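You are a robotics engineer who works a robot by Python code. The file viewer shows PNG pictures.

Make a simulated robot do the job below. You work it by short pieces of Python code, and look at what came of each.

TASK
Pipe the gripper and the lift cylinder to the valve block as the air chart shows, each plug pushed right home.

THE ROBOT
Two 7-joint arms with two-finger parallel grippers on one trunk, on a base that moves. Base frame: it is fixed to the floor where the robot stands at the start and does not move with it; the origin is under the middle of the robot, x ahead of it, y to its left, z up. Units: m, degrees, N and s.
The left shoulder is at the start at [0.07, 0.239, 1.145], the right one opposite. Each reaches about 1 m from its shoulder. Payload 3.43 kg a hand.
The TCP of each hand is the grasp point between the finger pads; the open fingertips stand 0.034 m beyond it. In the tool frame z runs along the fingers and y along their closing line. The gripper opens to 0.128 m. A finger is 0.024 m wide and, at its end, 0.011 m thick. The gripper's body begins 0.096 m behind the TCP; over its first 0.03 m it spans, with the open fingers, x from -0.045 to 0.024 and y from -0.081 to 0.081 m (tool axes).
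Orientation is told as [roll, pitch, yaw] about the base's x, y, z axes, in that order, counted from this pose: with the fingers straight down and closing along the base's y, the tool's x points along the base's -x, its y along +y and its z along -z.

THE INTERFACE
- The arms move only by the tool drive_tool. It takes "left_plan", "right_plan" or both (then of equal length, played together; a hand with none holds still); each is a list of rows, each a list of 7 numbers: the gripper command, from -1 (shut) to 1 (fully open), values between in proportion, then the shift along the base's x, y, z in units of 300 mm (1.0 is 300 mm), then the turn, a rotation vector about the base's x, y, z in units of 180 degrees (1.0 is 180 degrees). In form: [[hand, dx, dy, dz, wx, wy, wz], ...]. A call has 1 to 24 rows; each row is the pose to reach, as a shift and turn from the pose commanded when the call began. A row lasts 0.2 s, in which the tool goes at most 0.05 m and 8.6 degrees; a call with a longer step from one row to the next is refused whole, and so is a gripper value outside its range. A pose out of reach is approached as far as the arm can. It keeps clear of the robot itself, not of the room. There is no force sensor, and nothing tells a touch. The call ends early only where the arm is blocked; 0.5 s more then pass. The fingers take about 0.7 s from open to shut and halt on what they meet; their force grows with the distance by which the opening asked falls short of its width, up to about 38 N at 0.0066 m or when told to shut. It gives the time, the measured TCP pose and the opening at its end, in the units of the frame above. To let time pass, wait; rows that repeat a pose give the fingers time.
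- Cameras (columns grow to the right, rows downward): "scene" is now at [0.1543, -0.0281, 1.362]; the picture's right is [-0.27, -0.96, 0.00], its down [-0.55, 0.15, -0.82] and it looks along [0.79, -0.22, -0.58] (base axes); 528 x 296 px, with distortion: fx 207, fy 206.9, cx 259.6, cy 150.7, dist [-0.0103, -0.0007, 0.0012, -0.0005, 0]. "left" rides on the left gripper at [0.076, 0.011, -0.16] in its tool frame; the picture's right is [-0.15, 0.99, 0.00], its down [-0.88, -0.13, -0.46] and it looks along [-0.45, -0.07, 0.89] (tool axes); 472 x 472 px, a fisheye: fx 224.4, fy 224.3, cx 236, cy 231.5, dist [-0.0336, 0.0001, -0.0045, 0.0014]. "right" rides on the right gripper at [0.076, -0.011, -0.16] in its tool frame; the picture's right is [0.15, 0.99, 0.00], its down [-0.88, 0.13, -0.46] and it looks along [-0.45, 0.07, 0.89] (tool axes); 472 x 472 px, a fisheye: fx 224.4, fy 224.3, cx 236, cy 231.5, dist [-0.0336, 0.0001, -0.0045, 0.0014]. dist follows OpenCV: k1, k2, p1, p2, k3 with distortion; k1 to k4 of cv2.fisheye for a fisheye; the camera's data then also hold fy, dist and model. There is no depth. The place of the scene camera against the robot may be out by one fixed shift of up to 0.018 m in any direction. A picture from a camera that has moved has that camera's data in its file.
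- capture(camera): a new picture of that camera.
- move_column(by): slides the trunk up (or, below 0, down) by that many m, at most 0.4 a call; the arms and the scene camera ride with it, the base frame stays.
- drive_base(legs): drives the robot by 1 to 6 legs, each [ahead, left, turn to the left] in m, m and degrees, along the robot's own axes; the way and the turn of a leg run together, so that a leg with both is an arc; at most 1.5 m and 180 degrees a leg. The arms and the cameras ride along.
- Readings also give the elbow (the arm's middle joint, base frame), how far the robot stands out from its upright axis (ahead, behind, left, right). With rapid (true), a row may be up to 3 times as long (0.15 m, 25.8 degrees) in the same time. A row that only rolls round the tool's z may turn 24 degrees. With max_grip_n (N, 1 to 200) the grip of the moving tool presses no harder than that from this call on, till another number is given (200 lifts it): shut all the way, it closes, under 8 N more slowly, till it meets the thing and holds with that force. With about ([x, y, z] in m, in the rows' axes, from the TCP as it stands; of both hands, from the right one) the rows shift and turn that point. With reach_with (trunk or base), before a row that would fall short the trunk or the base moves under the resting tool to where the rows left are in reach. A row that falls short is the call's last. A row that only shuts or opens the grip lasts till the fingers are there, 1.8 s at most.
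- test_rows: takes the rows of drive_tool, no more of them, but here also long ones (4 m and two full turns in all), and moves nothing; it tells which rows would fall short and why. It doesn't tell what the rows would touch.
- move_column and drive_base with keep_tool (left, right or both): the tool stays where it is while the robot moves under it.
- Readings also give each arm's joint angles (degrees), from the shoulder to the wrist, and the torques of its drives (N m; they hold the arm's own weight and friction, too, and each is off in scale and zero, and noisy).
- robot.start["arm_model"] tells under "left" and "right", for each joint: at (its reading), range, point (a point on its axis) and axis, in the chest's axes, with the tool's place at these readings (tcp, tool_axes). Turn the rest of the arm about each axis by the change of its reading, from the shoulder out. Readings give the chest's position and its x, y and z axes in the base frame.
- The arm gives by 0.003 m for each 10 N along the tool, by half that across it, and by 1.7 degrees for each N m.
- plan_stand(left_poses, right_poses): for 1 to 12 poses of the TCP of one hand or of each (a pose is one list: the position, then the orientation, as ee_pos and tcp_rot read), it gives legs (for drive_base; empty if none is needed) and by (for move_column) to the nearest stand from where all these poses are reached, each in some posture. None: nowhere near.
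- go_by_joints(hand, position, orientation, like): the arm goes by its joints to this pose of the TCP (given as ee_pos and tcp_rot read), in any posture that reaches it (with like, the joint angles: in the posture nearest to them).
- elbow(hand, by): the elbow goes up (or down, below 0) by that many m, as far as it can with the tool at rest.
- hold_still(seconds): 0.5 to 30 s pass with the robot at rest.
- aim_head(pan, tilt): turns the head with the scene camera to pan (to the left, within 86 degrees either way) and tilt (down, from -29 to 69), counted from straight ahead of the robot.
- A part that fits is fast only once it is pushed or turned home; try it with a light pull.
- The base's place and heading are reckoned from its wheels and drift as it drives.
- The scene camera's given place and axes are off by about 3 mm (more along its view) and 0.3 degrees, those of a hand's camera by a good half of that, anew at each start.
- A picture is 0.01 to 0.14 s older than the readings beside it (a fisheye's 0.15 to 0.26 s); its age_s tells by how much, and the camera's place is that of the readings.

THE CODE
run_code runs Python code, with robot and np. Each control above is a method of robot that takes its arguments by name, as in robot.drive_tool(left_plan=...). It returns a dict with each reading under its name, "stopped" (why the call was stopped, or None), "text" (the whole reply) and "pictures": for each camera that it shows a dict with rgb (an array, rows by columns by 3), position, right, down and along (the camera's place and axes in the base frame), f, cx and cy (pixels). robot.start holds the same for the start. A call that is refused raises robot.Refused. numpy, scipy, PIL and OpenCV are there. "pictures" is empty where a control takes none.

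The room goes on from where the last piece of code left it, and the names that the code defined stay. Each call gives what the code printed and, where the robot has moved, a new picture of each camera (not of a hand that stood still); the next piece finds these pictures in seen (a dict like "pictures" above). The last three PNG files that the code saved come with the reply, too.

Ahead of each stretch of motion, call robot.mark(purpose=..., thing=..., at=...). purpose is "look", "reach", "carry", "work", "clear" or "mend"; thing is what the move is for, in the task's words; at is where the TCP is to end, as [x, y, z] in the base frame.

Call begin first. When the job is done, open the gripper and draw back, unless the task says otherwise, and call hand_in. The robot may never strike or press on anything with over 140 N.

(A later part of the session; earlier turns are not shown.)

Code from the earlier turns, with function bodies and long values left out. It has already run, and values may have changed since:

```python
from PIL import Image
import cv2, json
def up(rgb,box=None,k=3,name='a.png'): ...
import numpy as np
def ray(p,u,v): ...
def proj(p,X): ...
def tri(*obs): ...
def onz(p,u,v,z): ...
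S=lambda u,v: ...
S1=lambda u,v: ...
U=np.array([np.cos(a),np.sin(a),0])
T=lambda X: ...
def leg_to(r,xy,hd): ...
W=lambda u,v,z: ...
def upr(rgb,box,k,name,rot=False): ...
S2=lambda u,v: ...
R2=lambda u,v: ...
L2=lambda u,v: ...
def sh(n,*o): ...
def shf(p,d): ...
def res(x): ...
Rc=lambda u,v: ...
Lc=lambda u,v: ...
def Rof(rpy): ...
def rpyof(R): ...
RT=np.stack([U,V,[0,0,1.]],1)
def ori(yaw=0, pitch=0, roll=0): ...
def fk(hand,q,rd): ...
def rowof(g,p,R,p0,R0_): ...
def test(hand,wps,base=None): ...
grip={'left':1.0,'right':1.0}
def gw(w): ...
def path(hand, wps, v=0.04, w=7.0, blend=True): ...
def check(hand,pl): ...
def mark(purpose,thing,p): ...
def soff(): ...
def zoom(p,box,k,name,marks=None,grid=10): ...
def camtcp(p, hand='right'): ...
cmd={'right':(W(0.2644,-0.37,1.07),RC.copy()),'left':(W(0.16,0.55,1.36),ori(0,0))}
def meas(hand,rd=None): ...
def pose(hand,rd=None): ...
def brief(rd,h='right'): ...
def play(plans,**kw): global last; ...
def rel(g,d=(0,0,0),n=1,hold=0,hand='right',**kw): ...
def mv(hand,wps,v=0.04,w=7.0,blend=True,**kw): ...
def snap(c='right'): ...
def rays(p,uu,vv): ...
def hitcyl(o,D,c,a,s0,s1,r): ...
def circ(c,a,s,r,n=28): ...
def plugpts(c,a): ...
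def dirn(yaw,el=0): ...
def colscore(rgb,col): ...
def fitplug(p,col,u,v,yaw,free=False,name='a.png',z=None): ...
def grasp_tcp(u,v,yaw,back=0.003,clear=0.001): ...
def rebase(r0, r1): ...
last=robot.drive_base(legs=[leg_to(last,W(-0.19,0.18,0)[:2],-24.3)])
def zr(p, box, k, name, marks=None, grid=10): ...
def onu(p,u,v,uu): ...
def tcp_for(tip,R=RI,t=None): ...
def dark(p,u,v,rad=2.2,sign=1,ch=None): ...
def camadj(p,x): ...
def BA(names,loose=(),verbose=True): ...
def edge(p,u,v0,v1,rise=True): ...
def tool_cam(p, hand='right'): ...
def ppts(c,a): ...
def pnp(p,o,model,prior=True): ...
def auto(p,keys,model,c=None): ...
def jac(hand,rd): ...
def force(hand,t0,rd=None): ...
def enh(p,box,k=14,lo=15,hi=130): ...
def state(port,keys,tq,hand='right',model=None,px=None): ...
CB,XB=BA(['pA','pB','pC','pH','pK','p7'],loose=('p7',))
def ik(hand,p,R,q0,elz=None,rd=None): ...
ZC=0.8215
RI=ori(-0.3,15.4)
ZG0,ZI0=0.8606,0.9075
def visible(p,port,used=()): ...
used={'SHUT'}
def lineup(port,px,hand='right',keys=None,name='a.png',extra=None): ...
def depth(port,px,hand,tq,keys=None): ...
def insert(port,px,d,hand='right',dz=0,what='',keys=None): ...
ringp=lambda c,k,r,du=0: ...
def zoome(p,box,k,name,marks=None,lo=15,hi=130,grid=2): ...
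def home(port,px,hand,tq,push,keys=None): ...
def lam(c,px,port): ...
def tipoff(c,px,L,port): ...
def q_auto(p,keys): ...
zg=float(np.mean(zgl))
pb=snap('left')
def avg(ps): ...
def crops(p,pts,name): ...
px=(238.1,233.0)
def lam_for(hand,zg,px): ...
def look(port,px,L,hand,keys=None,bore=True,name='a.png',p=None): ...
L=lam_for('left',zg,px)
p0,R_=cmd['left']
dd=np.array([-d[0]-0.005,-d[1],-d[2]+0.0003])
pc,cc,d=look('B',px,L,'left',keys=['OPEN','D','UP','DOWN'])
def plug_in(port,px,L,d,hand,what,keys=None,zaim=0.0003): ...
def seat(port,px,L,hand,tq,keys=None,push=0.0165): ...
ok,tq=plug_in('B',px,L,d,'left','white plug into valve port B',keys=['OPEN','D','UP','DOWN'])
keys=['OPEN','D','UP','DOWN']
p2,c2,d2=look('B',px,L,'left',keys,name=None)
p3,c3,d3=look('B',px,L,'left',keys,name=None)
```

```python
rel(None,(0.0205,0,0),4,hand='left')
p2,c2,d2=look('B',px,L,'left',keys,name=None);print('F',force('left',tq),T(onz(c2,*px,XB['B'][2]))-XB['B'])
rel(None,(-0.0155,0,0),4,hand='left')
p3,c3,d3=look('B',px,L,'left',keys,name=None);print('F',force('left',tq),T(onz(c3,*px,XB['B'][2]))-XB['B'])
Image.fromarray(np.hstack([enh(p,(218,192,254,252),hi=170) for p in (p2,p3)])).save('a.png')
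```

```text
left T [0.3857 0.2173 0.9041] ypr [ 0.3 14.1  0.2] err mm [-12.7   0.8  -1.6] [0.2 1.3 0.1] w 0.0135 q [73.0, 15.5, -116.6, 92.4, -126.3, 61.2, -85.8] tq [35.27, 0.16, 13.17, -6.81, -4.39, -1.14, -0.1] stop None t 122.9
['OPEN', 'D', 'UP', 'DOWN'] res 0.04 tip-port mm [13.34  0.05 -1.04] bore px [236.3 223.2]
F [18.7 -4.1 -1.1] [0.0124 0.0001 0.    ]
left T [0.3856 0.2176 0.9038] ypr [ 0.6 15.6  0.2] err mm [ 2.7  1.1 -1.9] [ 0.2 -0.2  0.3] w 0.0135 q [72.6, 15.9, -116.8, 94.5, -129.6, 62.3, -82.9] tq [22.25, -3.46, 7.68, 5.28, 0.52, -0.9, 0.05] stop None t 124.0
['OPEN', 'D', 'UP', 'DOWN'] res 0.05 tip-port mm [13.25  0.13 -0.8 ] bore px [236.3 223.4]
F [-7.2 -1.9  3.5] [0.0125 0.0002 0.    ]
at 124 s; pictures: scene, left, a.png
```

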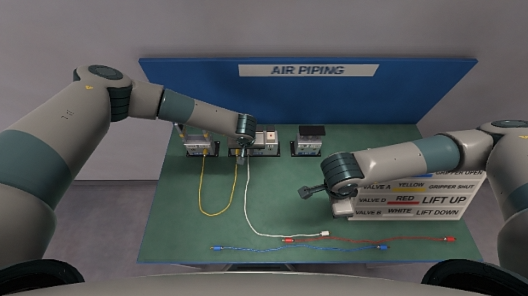

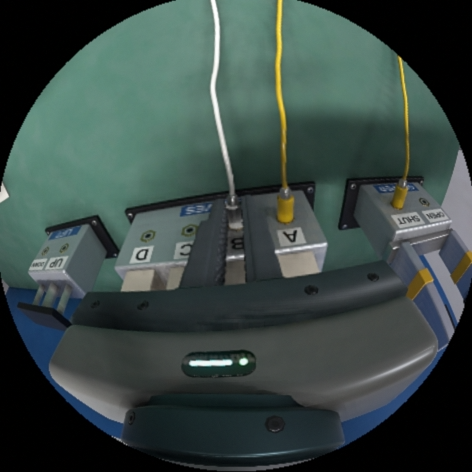

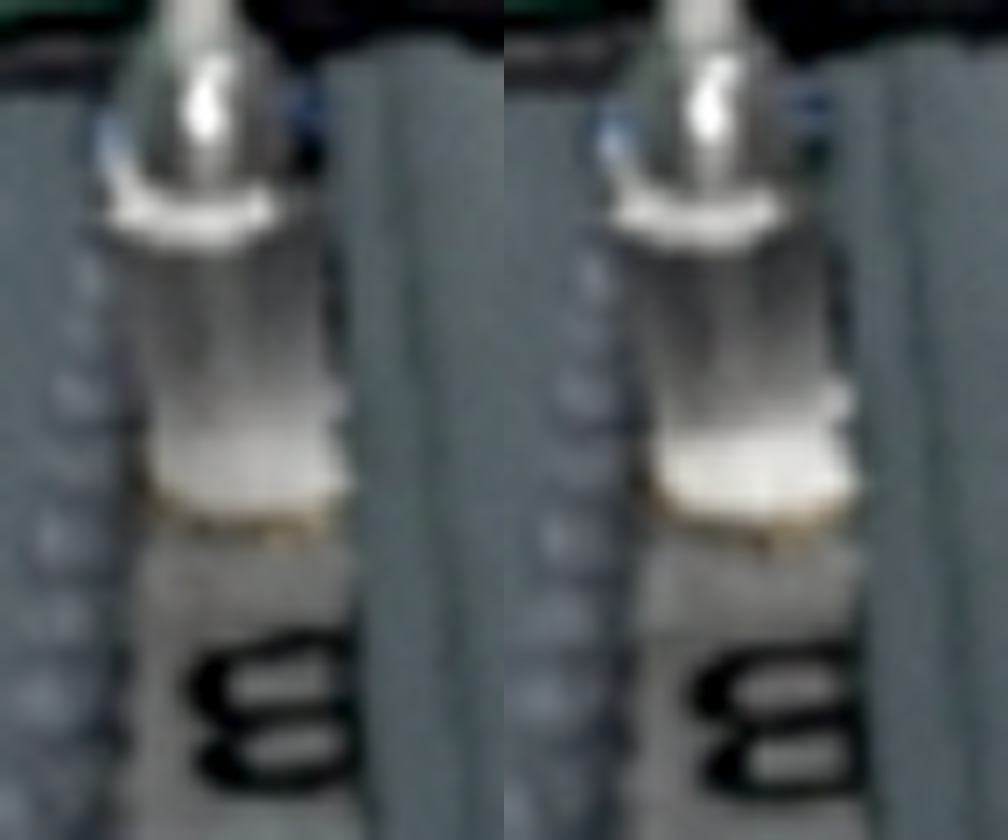

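```python
rel(None,(0.0045,0,0),1,hand='left');used.add('B')
pw=snap('right');zoom(pw,(160,80,280,200),8,'b.png')
m=colscore(pw['rgb'],'white')[80:200,160:280]>1.9
m=cv2.morphologyEx(m.astype(np.uint8),cv2.MORPH_OPEN,np.ones((6,6),np.uint8));yy,xx=np.nonzero(m);X=T(onz(pw,xx.mean()+160-.5,yy.mean()+80-.5,ZC+.0075));print(X)
fp=fitplug(pw,'white',X[0],X[1],-90,z=ZC+.0075)
```

```text
left T [0.3858 0.2177 0.904 ] ypr [ 0.5 15.1  0. ] err mm [-1.6  1.2 -1.7] [-0.   0.3  0.2] w 0.0135 q [72.7, 15.9, -116.7, 94.0, -128.8, 61.9, -83.7] tq [25.72, -2.14, 9.73, 2.0, -0.43, -0.78, 0.06] stop None t 124.5
[ 0.0822 -0.0634  0.829 ]
plug [ 81.44 -60.56 -84.18]
at 124 s; pictures: scene, b.png, a.png
```

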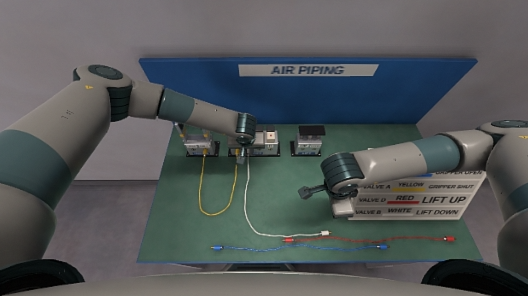

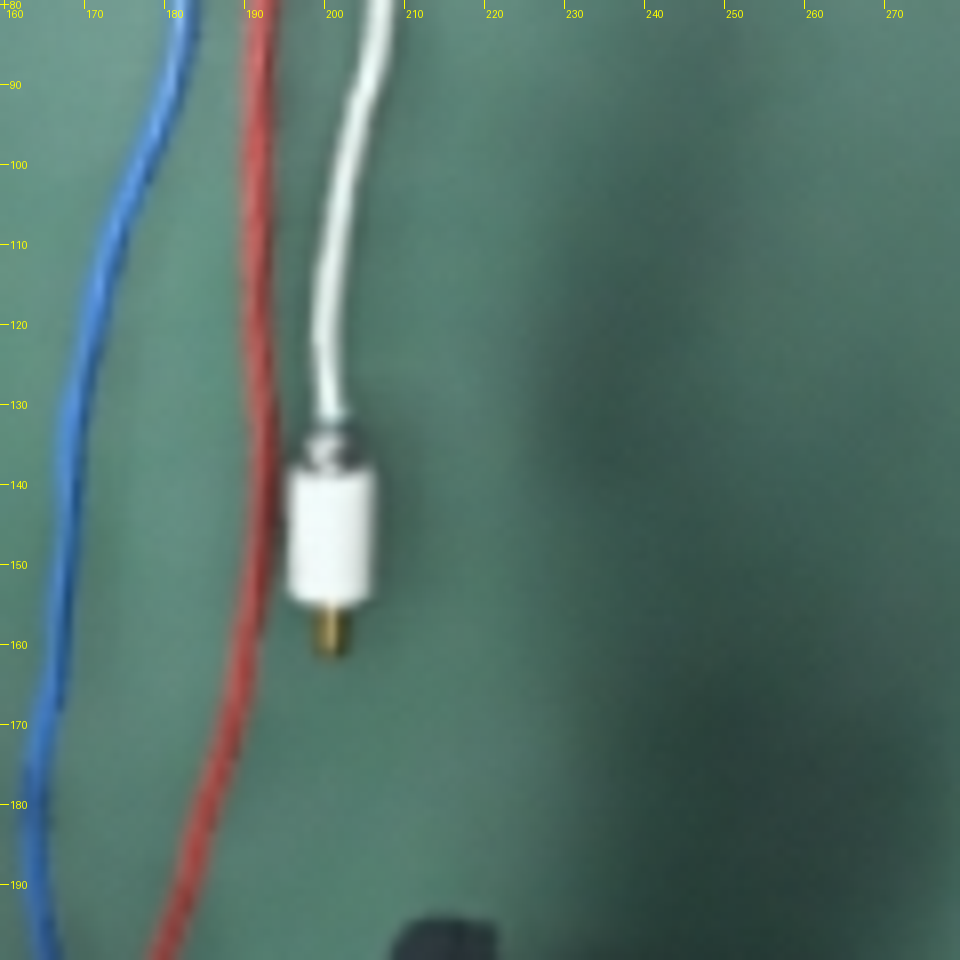

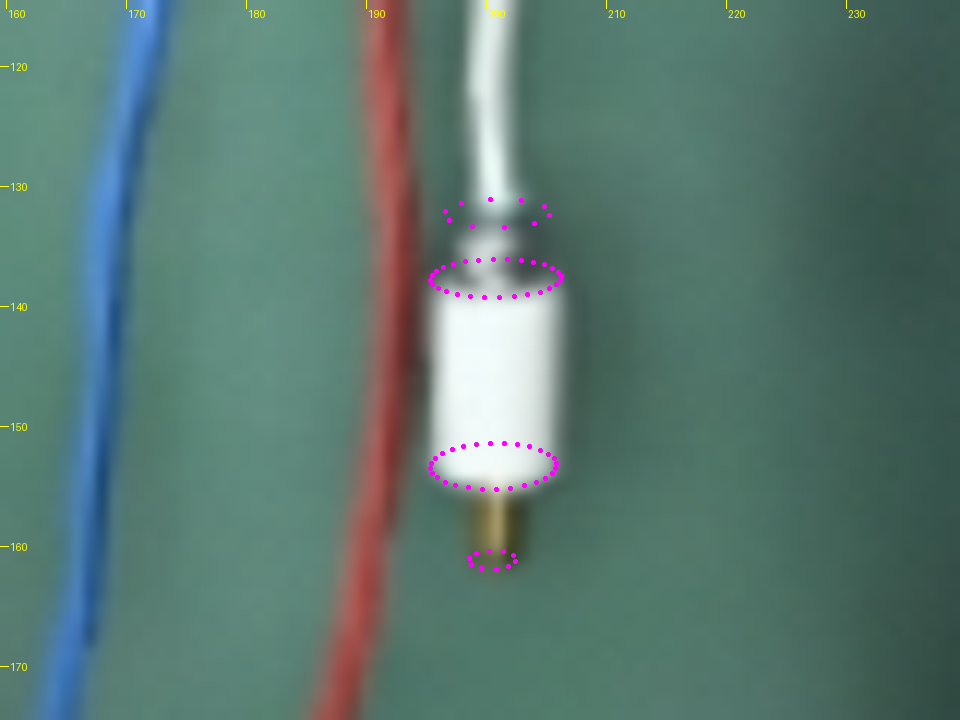

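```python
a=RT.T@dirn(fp[2]);n_=np.array([-a[1],a[0],0])
for u,v in [(192.5,140),(190,160),(187,172),(184,181),(181,192),(179,203)]:
    X=T(onz(pw,u,v,ZC+.0025))-[fp[0],fp[1],0];print(round(X@a,3),round(X@n_,4))
g,Rg=grasp_tcp(*fp);g[2]=0.8565;print(g)
mark('reach','white tube, right plug',g)
mv('right',[(g+0.062*a+[0,0,0.04],Rg,gw(0.023),0.03),(g+0.062*a+0.001*n_,Rg,gw(0.023),0.012)])
pw2=snap();fp2=fitplug(pw2,'white',*fp,z=ZC+.0075,name='b.png');zoom(pw2,(180,110,300,240),8,'a.png')
```

```text
-0.006 -0.0128
0.026 -0.0168
0.046 -0.0219
0.062 -0.0273
0.083 -0.0334
0.105 -0.0383
[ 0.0803 -0.0497  0.8565]
right 8 every row is in reach
right T [ 0.0875 -0.1117  0.8599] ypr [-84.3  14.6   0. ] err mm [-0.1 -0.4  3.4] [ 0.4  0.  -0.1] w 0.0234 q [47.0, 47.9, -113.6, 127.3, -150.3, 85.9, 1.5] tq [8.43, 7.44, 4.06, 4.5, -0.01, 0.01, 0.04] stop None t 126.4
plug [ 83.49 -60.71 -84.37]
at 126 s; pictures: scene, right, b.png, a.png
```

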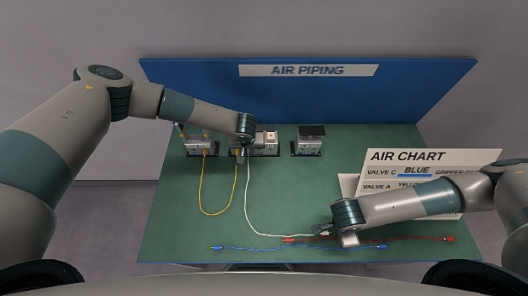

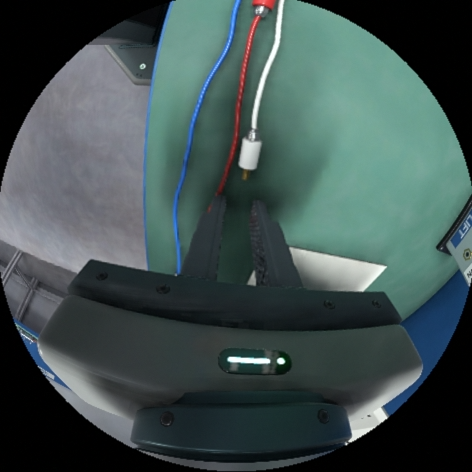

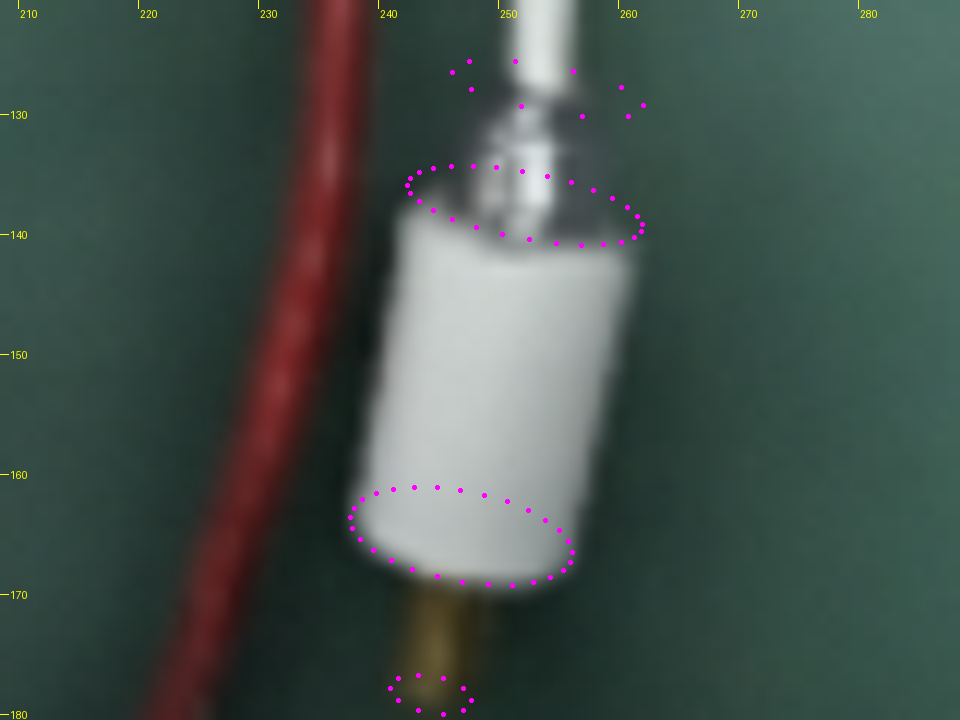

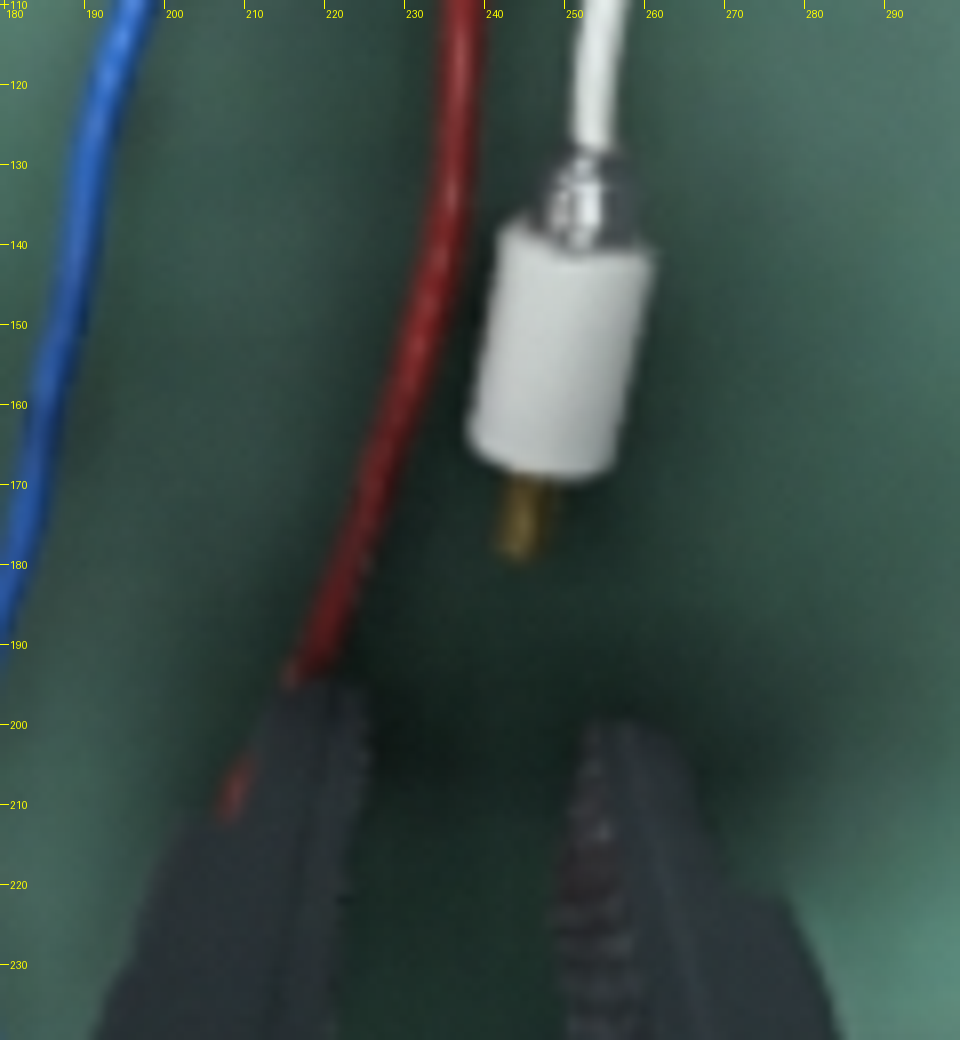

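```python
fp=(fp2[0]-0.0005,fp2[1],fp2[2]);g,Rg=grasp_tcp(*fp);g[2]=0.8563
p_=T(cmd['right'][0])
mark('mend','white tube, right plug',g)
pts=[p_+[0,0,0.006],p_+0.010*n_+[0,0,0.006],p_+0.010*n_+[0,0,0.002],g+0.062*a+0.009*n_,g+0.060*a+0.004*n_,g+0.052*a,g+0.040*a]
play({'right':[(grip['right'],W(*x),Rg) for x in pts]})
pw3=snap();zoom(pw3,(180,110,300,240),8,'a.png');fp3=fitplug(pw3,'white',*fp,z=ZC+.0075,name='b.png')
```

```text
right T [ 0.0853 -0.0901  0.8565] ypr [-84.   14.7   0.2] err mm [-0.7 -0.4  0.2] [ 0.3 -0.2  0.3] w 0.0234 q [46.7, 44.6, -113.6, 126.8, -149.6, 87.7, 3.4] tq [8.14, 5.35, 4.62, 5.84, 0.03, -0.07, 0.08] stop None t 128.2
plug [ 82.75 -60.24 -84.58]
at 128 s; pictures: scene, right, a.png, b.png
```

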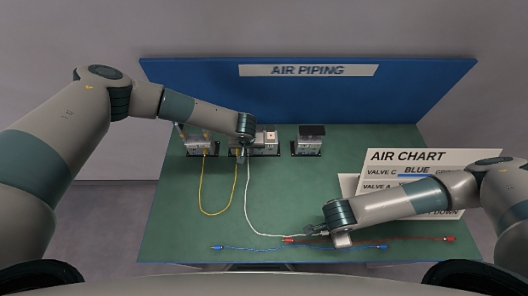

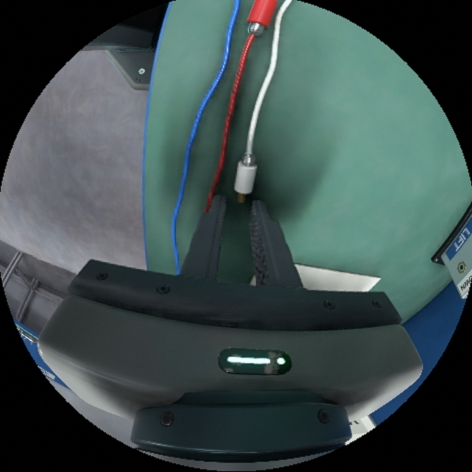

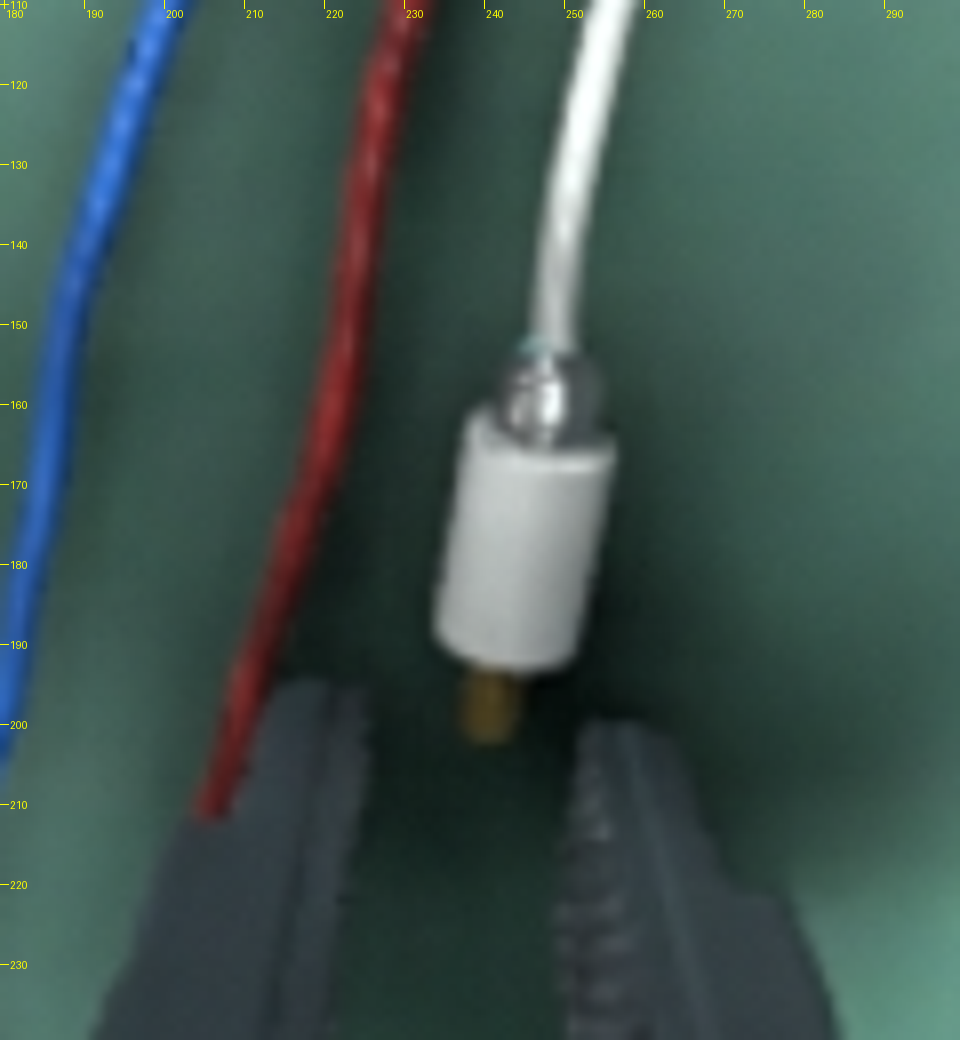

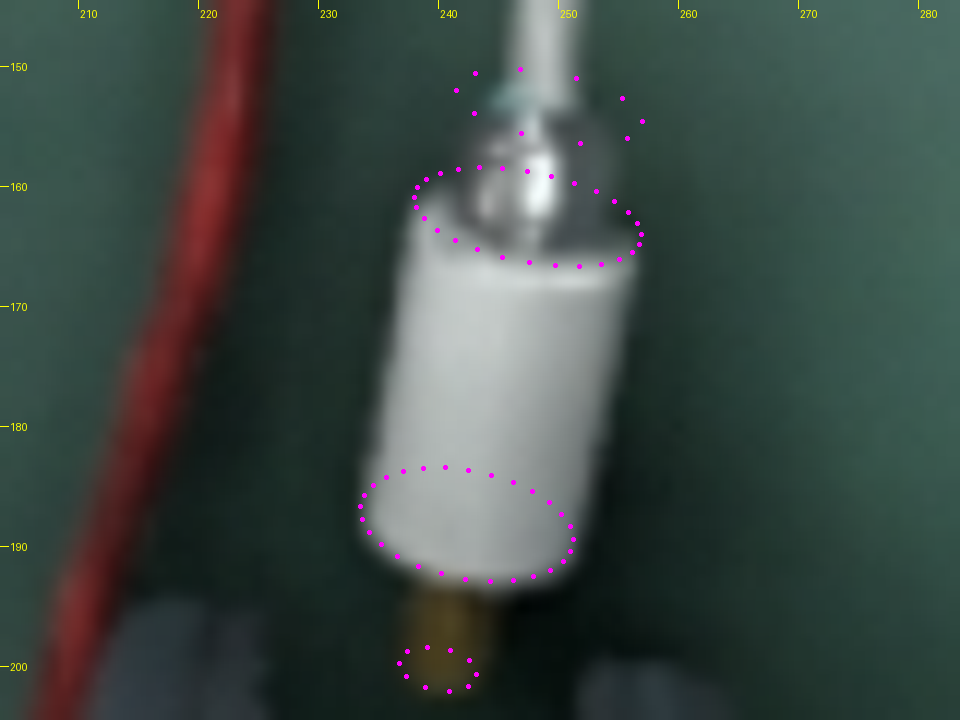

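```python
g=g+0.0012*n_;g[2]=0.8565
mark('reach','white tube, right plug',g)
mv('right',[(g,Rg)],v=0.01,blend=False)
zgl=[last['right_ee_pos'][2]];pw4=snap();zoom(pw4,(195,170,275,250),11,'a.png')
```

```text
right 5 every row is in reach
right T [ 0.0827 -0.0489  0.8566] ypr [-84.1  14.7   0.1] err mm [-0.5  0.8  0.1] [ 0.3 -0.1  0.3] w 0.0234 q [45.4, 38.8, -112.0, 126.3, -148.2, 92.0, 6.3] tq [8.88, 5.09, 4.37, 6.07, 0.07, 0.43, 0.07] stop None t 129.7
at 130 s; pictures: scene, right, a.png
```

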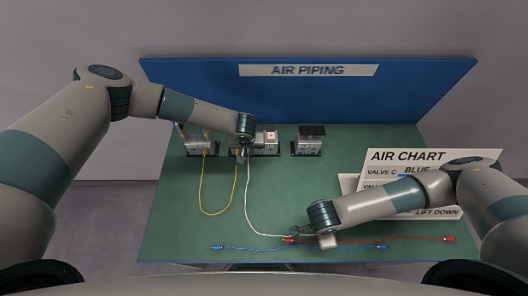

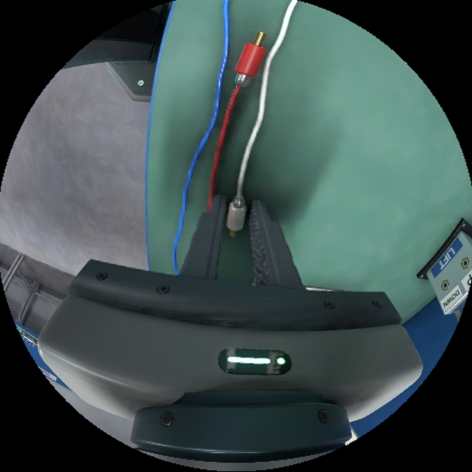

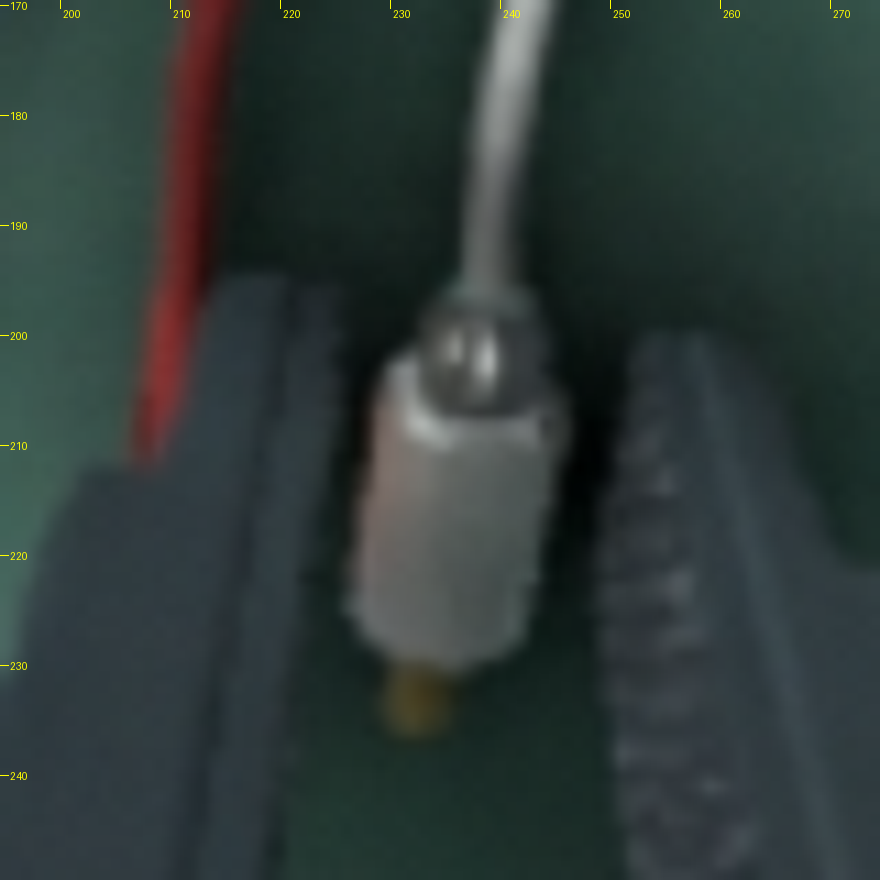

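```python
rel(-1);zgl.append(last['right_ee_pos'][2]);pq=snap();print(zgl);zg=float(np.mean(zgl+[0.8566]))
tgt=np.array([0.359,XB['DOWN'][1],ZI0+zg-ZG0+0.001])
mark('carry','white plug to the lift DOWN port',tgt)
mv('right',[(g+[0.003,0,0.04],Rg,None,0.02),((0.19,-0.025,0.925),ori(-45,15),None,0.035),((0.29,-0.04,0.915),ori(-8,15),None,0.03),(tgt-[0.02,0,0],RI,None,0.02),(tgt,RI,None,0.01)])
pb2=snap();zoome(pb2,(218,218,252,256),24,'a.png',grid=5);zoome(pq,(218,218,252,256),16,'b.png',grid=5)
```

```text
right T [ 0.0828 -0.049   0.8565] ypr [-84.1  14.7   0.1] err mm [-0.3  0.8  0. ] [ 0.3 -0.1  0.3] w 0.0134 q [45.4, 38.8, -112.0, 126.2, -148.1, 91.9, 6.3] tq [8.98, 6.06, 3.92, 5.65, 0.21, 0.33, -0.02] stop None t 130.2
[0.8566, 0.8565]
right 18 every row is in reach
right T [ 0.358  -0.0578  0.9048] ypr [-0.2 15.1  0.1] err mm [-1.   0.8  0.3] [0.1 0.3 0.1] w 0.0134 q [76.9, 39.1, -124.7, 106.7, -135.7, 52.4, -88.5] tq [17.23, 2.71, 7.47, 1.33, -0.56, 0.24, 0.04] stop None t 134.4
at 134 s; pictures: scene, right, a.png, b.png
```

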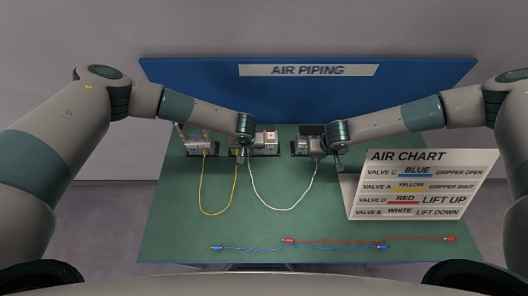

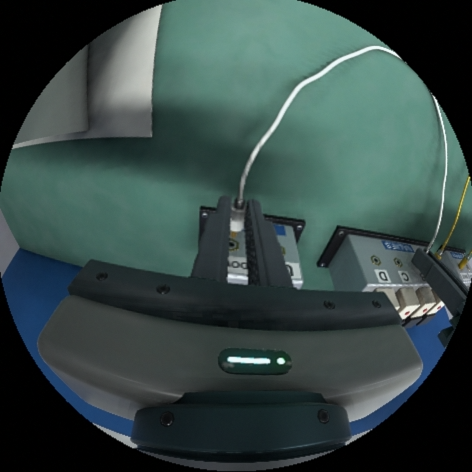

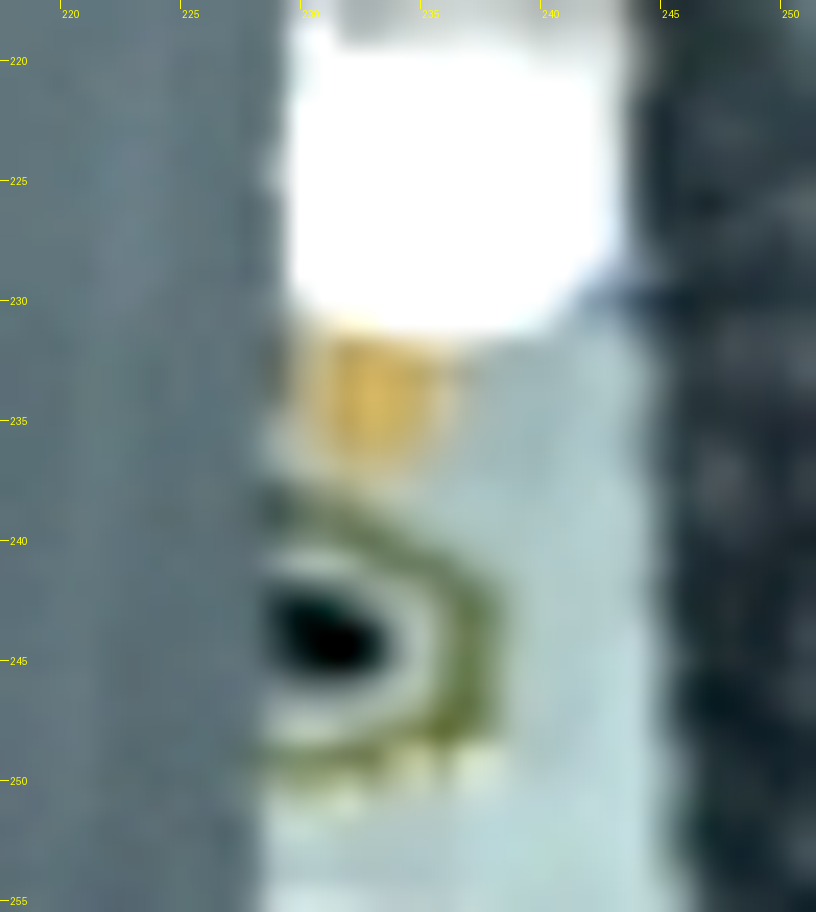

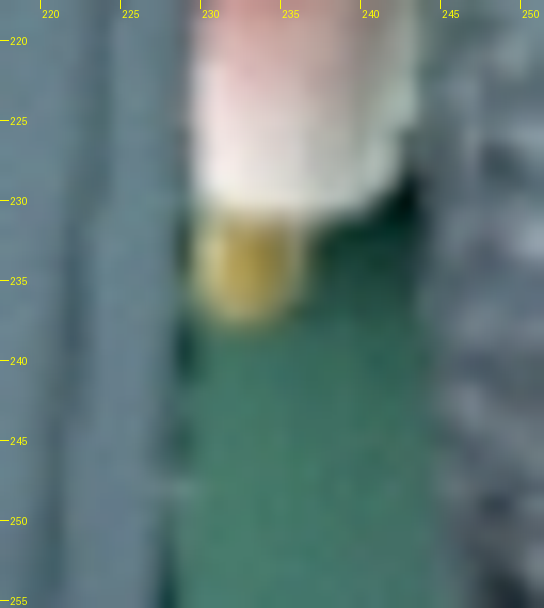

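```python
def look(port,px,L,hand,keys=None,extra=None,name='a.png',p=None):
    p=p or snap(hand);keys=keys or visible(p,port,used)
    o={k:dark(p,*dark(p,*proj(p,W(*XB[k])),rad=3)) for k in keys};o.update(extra or {});c,f=pnp(p,o,XB)
    o={k:dark(p,*dark(p,*proj(c,W(*XB[k])),rad=2.6)) for k in keys};o.update(extra or {});c,f=pnp(p,o,XB)
    d=tipoff(c,px,L,port);q=proj(c,W(*XB[port]))
    print(keys,'res',np.abs(f.fun[:-6]*.25).max().round(2),'tip-port mm',d.round(2),'bore px',q.round(1),'adj',(RT.T@f.x[:3]*1e3).round(1))
    if name: zoome(p,(218,218,252,256),24,name,[px]+list(ringp(c,port,0.003)),grid=5)
    return p,c,d/1e3
pxR=(232.8,235.6);LR=lam_for('right',zg,pxR);print(LR)
_,_,d=look('DOWN',pxR,LR,'right',keys=['D','C'],extra={'DOWN':(230.8,244.1)},p=pb2,name=None)
zerr=0.5*(d[2]+(last['right_ee_pos'][2]-(ZI0+zg-ZG0)));print(zerr)
p0,R_=cmd['right'];dd=np.array([-d[0]-0.005,-d[1],-zerr+0.0006])
play({'right':[(-1,p0+RT@(dd*[k,1,1]),R_) for k in (.6,1)]})
pc2,cc,d=look('DOWN',pxR,LR,'right',keys=['D','C'])
```

```text
0.22231640962309726
['D', 'C'] res 0.13 tip-port mm [-13.1    0.4    0.85] bore px [230.8 244.1] adj [ 1.  -0.4 -2. ]
0.001089218504422007
right T [ 0.3655 -0.0588  0.9038] ypr [-0.2 15.1  0.1] err mm [-1.6  0.1 -0.2] [0.1 0.3 0.1] w 0.0134 q [77.1, 38.7, -124.6, 105.2, -134.6, 51.6, -89.6] tq [17.4, 2.05, 7.31, 1.1, -0.58, 0.26, 0.12] stop None t 135.5
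['D', 'C'] res 0.03 tip-port mm [-4.32 -1.23  0.27] bore px [233.5 238.7] adj [ 0.3 -0.9 -1.2]
at 135 s; pictures: scene, right, a.png
```

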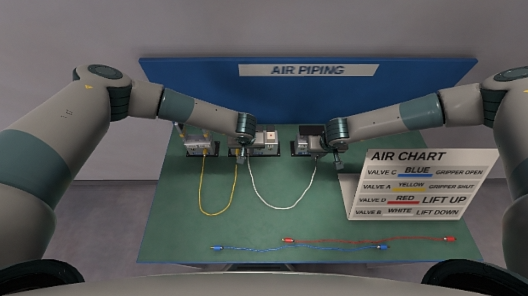

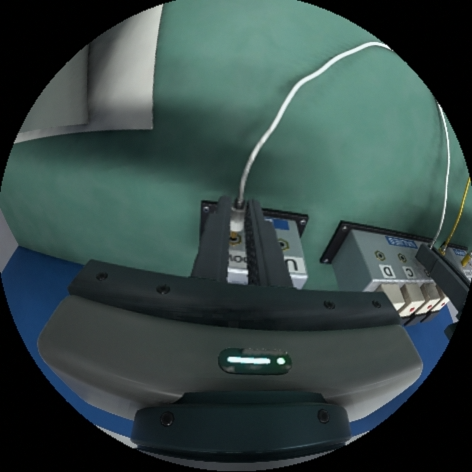

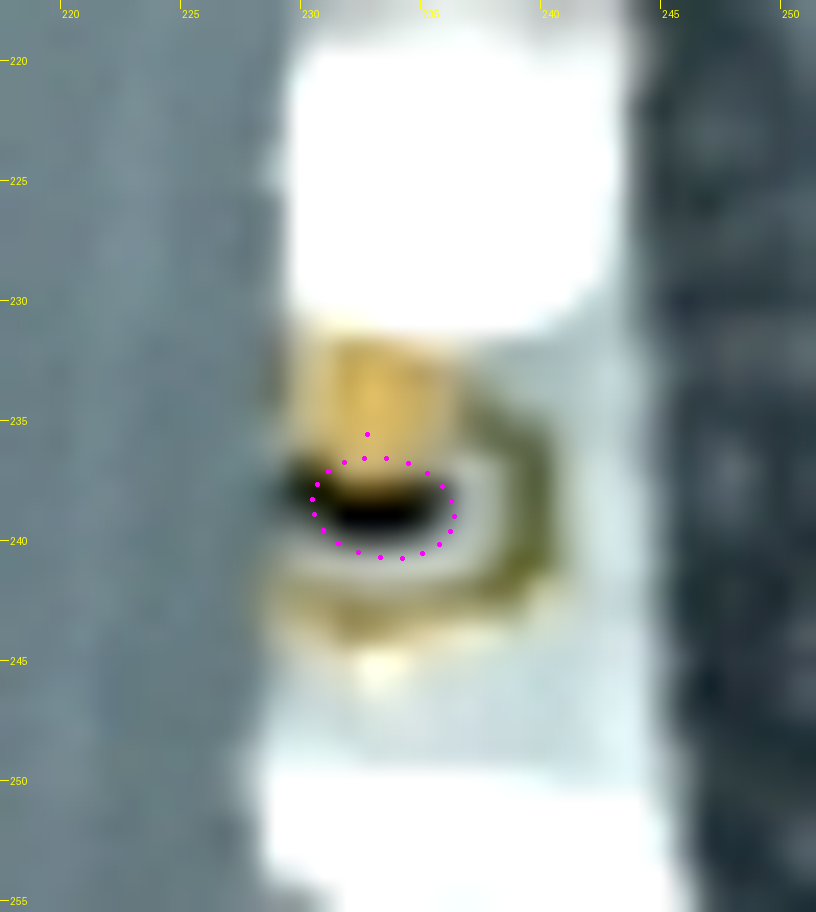

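```python
keys=['UP','D','C']
_,_,d=look('DOWN',pxR,LR,'right',keys=keys,p=pc2,extra={'DOWN':(232.8,238.2)},name=None)
def seat(port,px,L,hand,tq,keys=None,push=0.018,pull=0.0165):
    rel(None,(push,0,0),4,hand=hand)
    p2,c2,d2=look(port,px,L,hand,keys,name=None);print('>>> pushed F',force(hand,tq),'lam',round(lam(c2,px,port),4))
    rel(None,(-pull,0,0),4,hand=hand)
    p3,c3,d3=look(port,px,L,hand,keys,name=None);print('>>> pulled F',force(hand,tq),'lam',round(lam(c3,px,port),4))
    Image.fromarray(np.hstack([enh(p,(218,192,254,252),hi=170) for p in (p2,p3)])).save('a.png')
    e2=T(onz(c2,*px,XB[port][2]))[0]-XB[port][0];e3=T(onz(c3,*px,XB[port][2]))[0]-XB[port][0];print('depth pushed, pulled',round(e2*1e3,1),round(e3*1e3,1))
    return e3>0.0108 and e2-e3<0.0004
def plug_in(port,px,L,d,hand,what,keys=None,zaim=0.0005,**kw):
    tq=np.array(last[hand+'_joint torques']);p0,R_=cmd[hand];dy=-d[1];dz=zaim-d[2];x0=-d[0]
    mark('work',what,T(p0)+[x0+0.012,dy,dz])
    play({hand:[(-1,p0+RT@np.array([x,dy,dz]),R_) for x in (x0*.4,x0*.75,x0+.0005,x0+.003,x0+.006)]})
    p1,c1,d1=look(port,px,L,hand,keys);F=force(hand,tq);print('F',F)
    if d1[0]<0.0015: print('NOT ENTERED');return False,tq
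    return seat(port,px,L,hand,tq,keys,**kw),tq
ok,tqR=plug_in('DOWN',pxR,LR,d,'right','white plug into the lift DOWN port',keys=keys,push=0.019,pull=0.022);print(ok)
```

```text
['UP', 'D', 'C'] res 0.7 tip-port mm [-3.47 -0.7  -0.14] bore px [233.  238.3] adj [ 1.2 -0.6 -1.6]
right T [ 0.3734 -0.0586  0.905 ] ypr [-0.2 14.6  0.1] err mm [-3.2 -0.4  0.4] [0.1 0.8 0.1] w 0.0134 q [77.4, 38.1, -124.6, 103.7, -132.8, 50.9, -91.1] tq [21.08, 2.83, 8.76, -1.23, -1.41, 0.11, -0.04] stop None t 136.9
['UP', 'D', 'C'] res 0.05 tip-port mm [ 2.72 -0.37  0.42] bore px [233.6 233.4] adj [ 0.5 -0.8 -1.2]
F [ 5.  -0.1  0. ]
right T [ 0.3846 -0.0599  0.9051] ypr [-0.2 13.7  0.1] err mm [-10.9  -1.7   0.5] [0.1 1.7 0.1] w 0.0134 q [78.0, 37.1, -124.6, 100.9, -128.9, 49.6, -94.4] tq [27.62, 1.44, 13.07, -10.84, -6.17, -0.31, 0.08] stop None t 138.0
['UP', 'D', 'C'] res 0.11 tip-port mm [12.34 -0.35  0.28] bore px [234.9 226. ] adj [ 1.3  0.7 -1. ]
>>> pushed F [ 31.6   0.5 -14.2] lam 0.2227
right T [ 0.3737 -0.06    0.904 ] ypr [-0.2 15.   0.1] err mm [ 0.1 -1.8 -0.6] [0.1 0.4 0.1] w 0.0134 q [77.0, 38.4, -124.1, 104.2, -133.7, 51.4, -90.7] tq [19.43, 2.66, 7.9, 1.19, -0.6, 0.12, -0.02] stop None t 139.4
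['UP', 'D', 'C'] res 0.11 tip-port mm [ 4.98 -0.49  0.82] bore px [234.  231.4] adj [ 4.1  0.4 -0.7]
>>> pulled F [-0.4  0.1  3. ] lam 0.2234
depth pushed, pulled 12.6 5.7
False
at 139 s; pictures: scene, right, a.png
```

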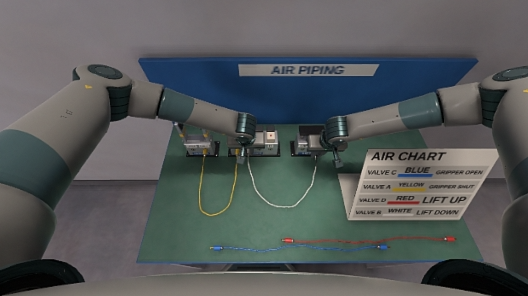

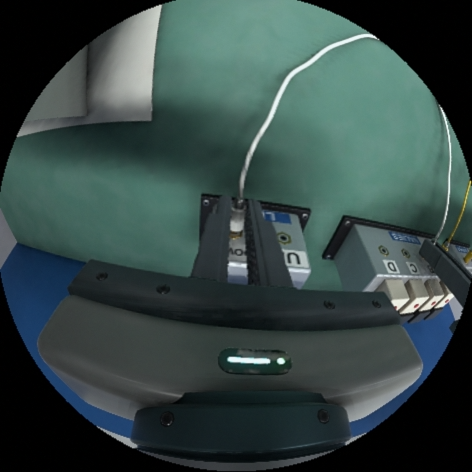

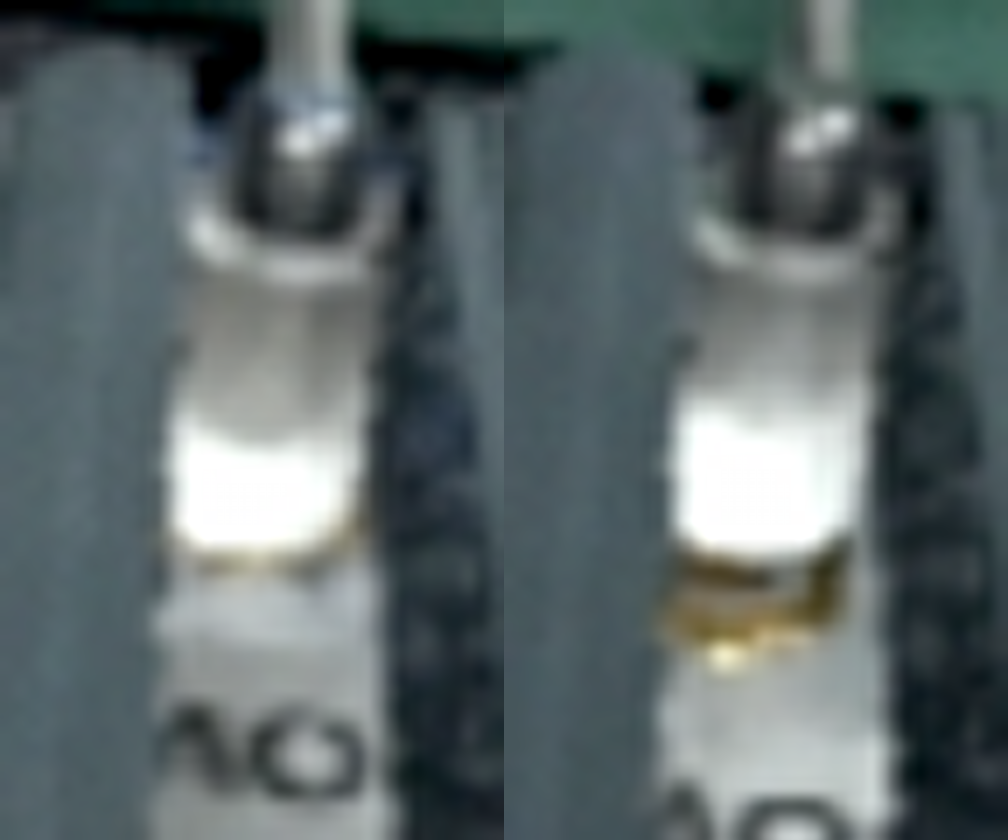

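```python
mark('mend','white plug into the lift DOWN port',T(cmd['right'][0])+[0.009,0,0])
rel(None,(-0.007,0,0),2,1)
_,_,d=look('DOWN',pxR,0.2228,'right',keys=keys)
tqR=np.array(last['right_joint torques'])*0+tqR
p0,R_=cmd['right'];x0=-d[0];dy=float(np.clip(-0.0004-d[1],-0.001,0.001));dz=0.0004-d[2];print(x0,dy,dz)
play({'right':[(-1,p0+RT@np.array([x,dy,dz]),R_) for x in (x0*.5,x0+.0005,x0+.003,x0+.007)]})
p1,c1,d1=look('DOWN',pxR,0.2228,'right',keys,name='b.png');print(force('right',tqR))
if d1[0]>0.0015:
    rel(None,(0.018,0,0),4);p2,c2,d2=look('DOWN',pxR,0.2228,'right',keys,name=None);print(force('right',tqR));xm=p0@U+x0
    for st in (0.0175,0.0012,0.0012,0.0012):
        rel(None,(-st,0,0),4 if st>.01 else 1,0 if st>.01 else 1);p3,c3,d3=look('DOWN',pxR,0.2228,'right',keys,name=None);F=force('right',tqR)
        print('#### cmd depth',round((cmd['right'][0]@U-xm)*1e3,1),'depth',round(d3[0]*1e3,1),'F',F)
        if d2[0]-d3[0]>0.0005 or F[0]<-14: break
```

```text
right T [ 0.3647 -0.0594  0.9057] ypr [-0.2 15.1  0.1] err mm [-1.8 -1.1  1.1] [0.1 0.3 0.1] w 0.0134 q [76.8, 38.9, -124.1, 105.5, -134.7, 52.1, -89.8] tq [17.48, 2.8, 7.26, 0.78, -0.51, 0.26, 0.08] stop None t 140.1
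['UP', 'D', 'C'] res 0.18 tip-port mm [-5.76 -1.54  2.72] bore px [233.7 238.1] adj [ 1.5 -0.7  0.3]
0.005757101804323151 0.001 -0.002316617713220848
right T [ 0.3732 -0.0575  0.9032] ypr [-0.3 14.3 -0.1] err mm [-6.1 -0.2  0.9] [-0.1  1.1 -0. ] w 0.0134 q [77.2, 37.7, -124.8, 103.1, -132.3, 50.7, -91.2] tq [23.12, 1.16, 10.72, -5.96, -3.67, -0.2, -0.09] stop None t 141.3
['UP', 'D', 'C'] res 0.12 tip-port mm [ 0.15  0.03 -1.24] bore px [232.7 236.3] adj [ 0.1 -0.6 -2.2]
[ 18.6   1.5 -10. ]
at 141 s; pictures: scene, a.png, b.png
```

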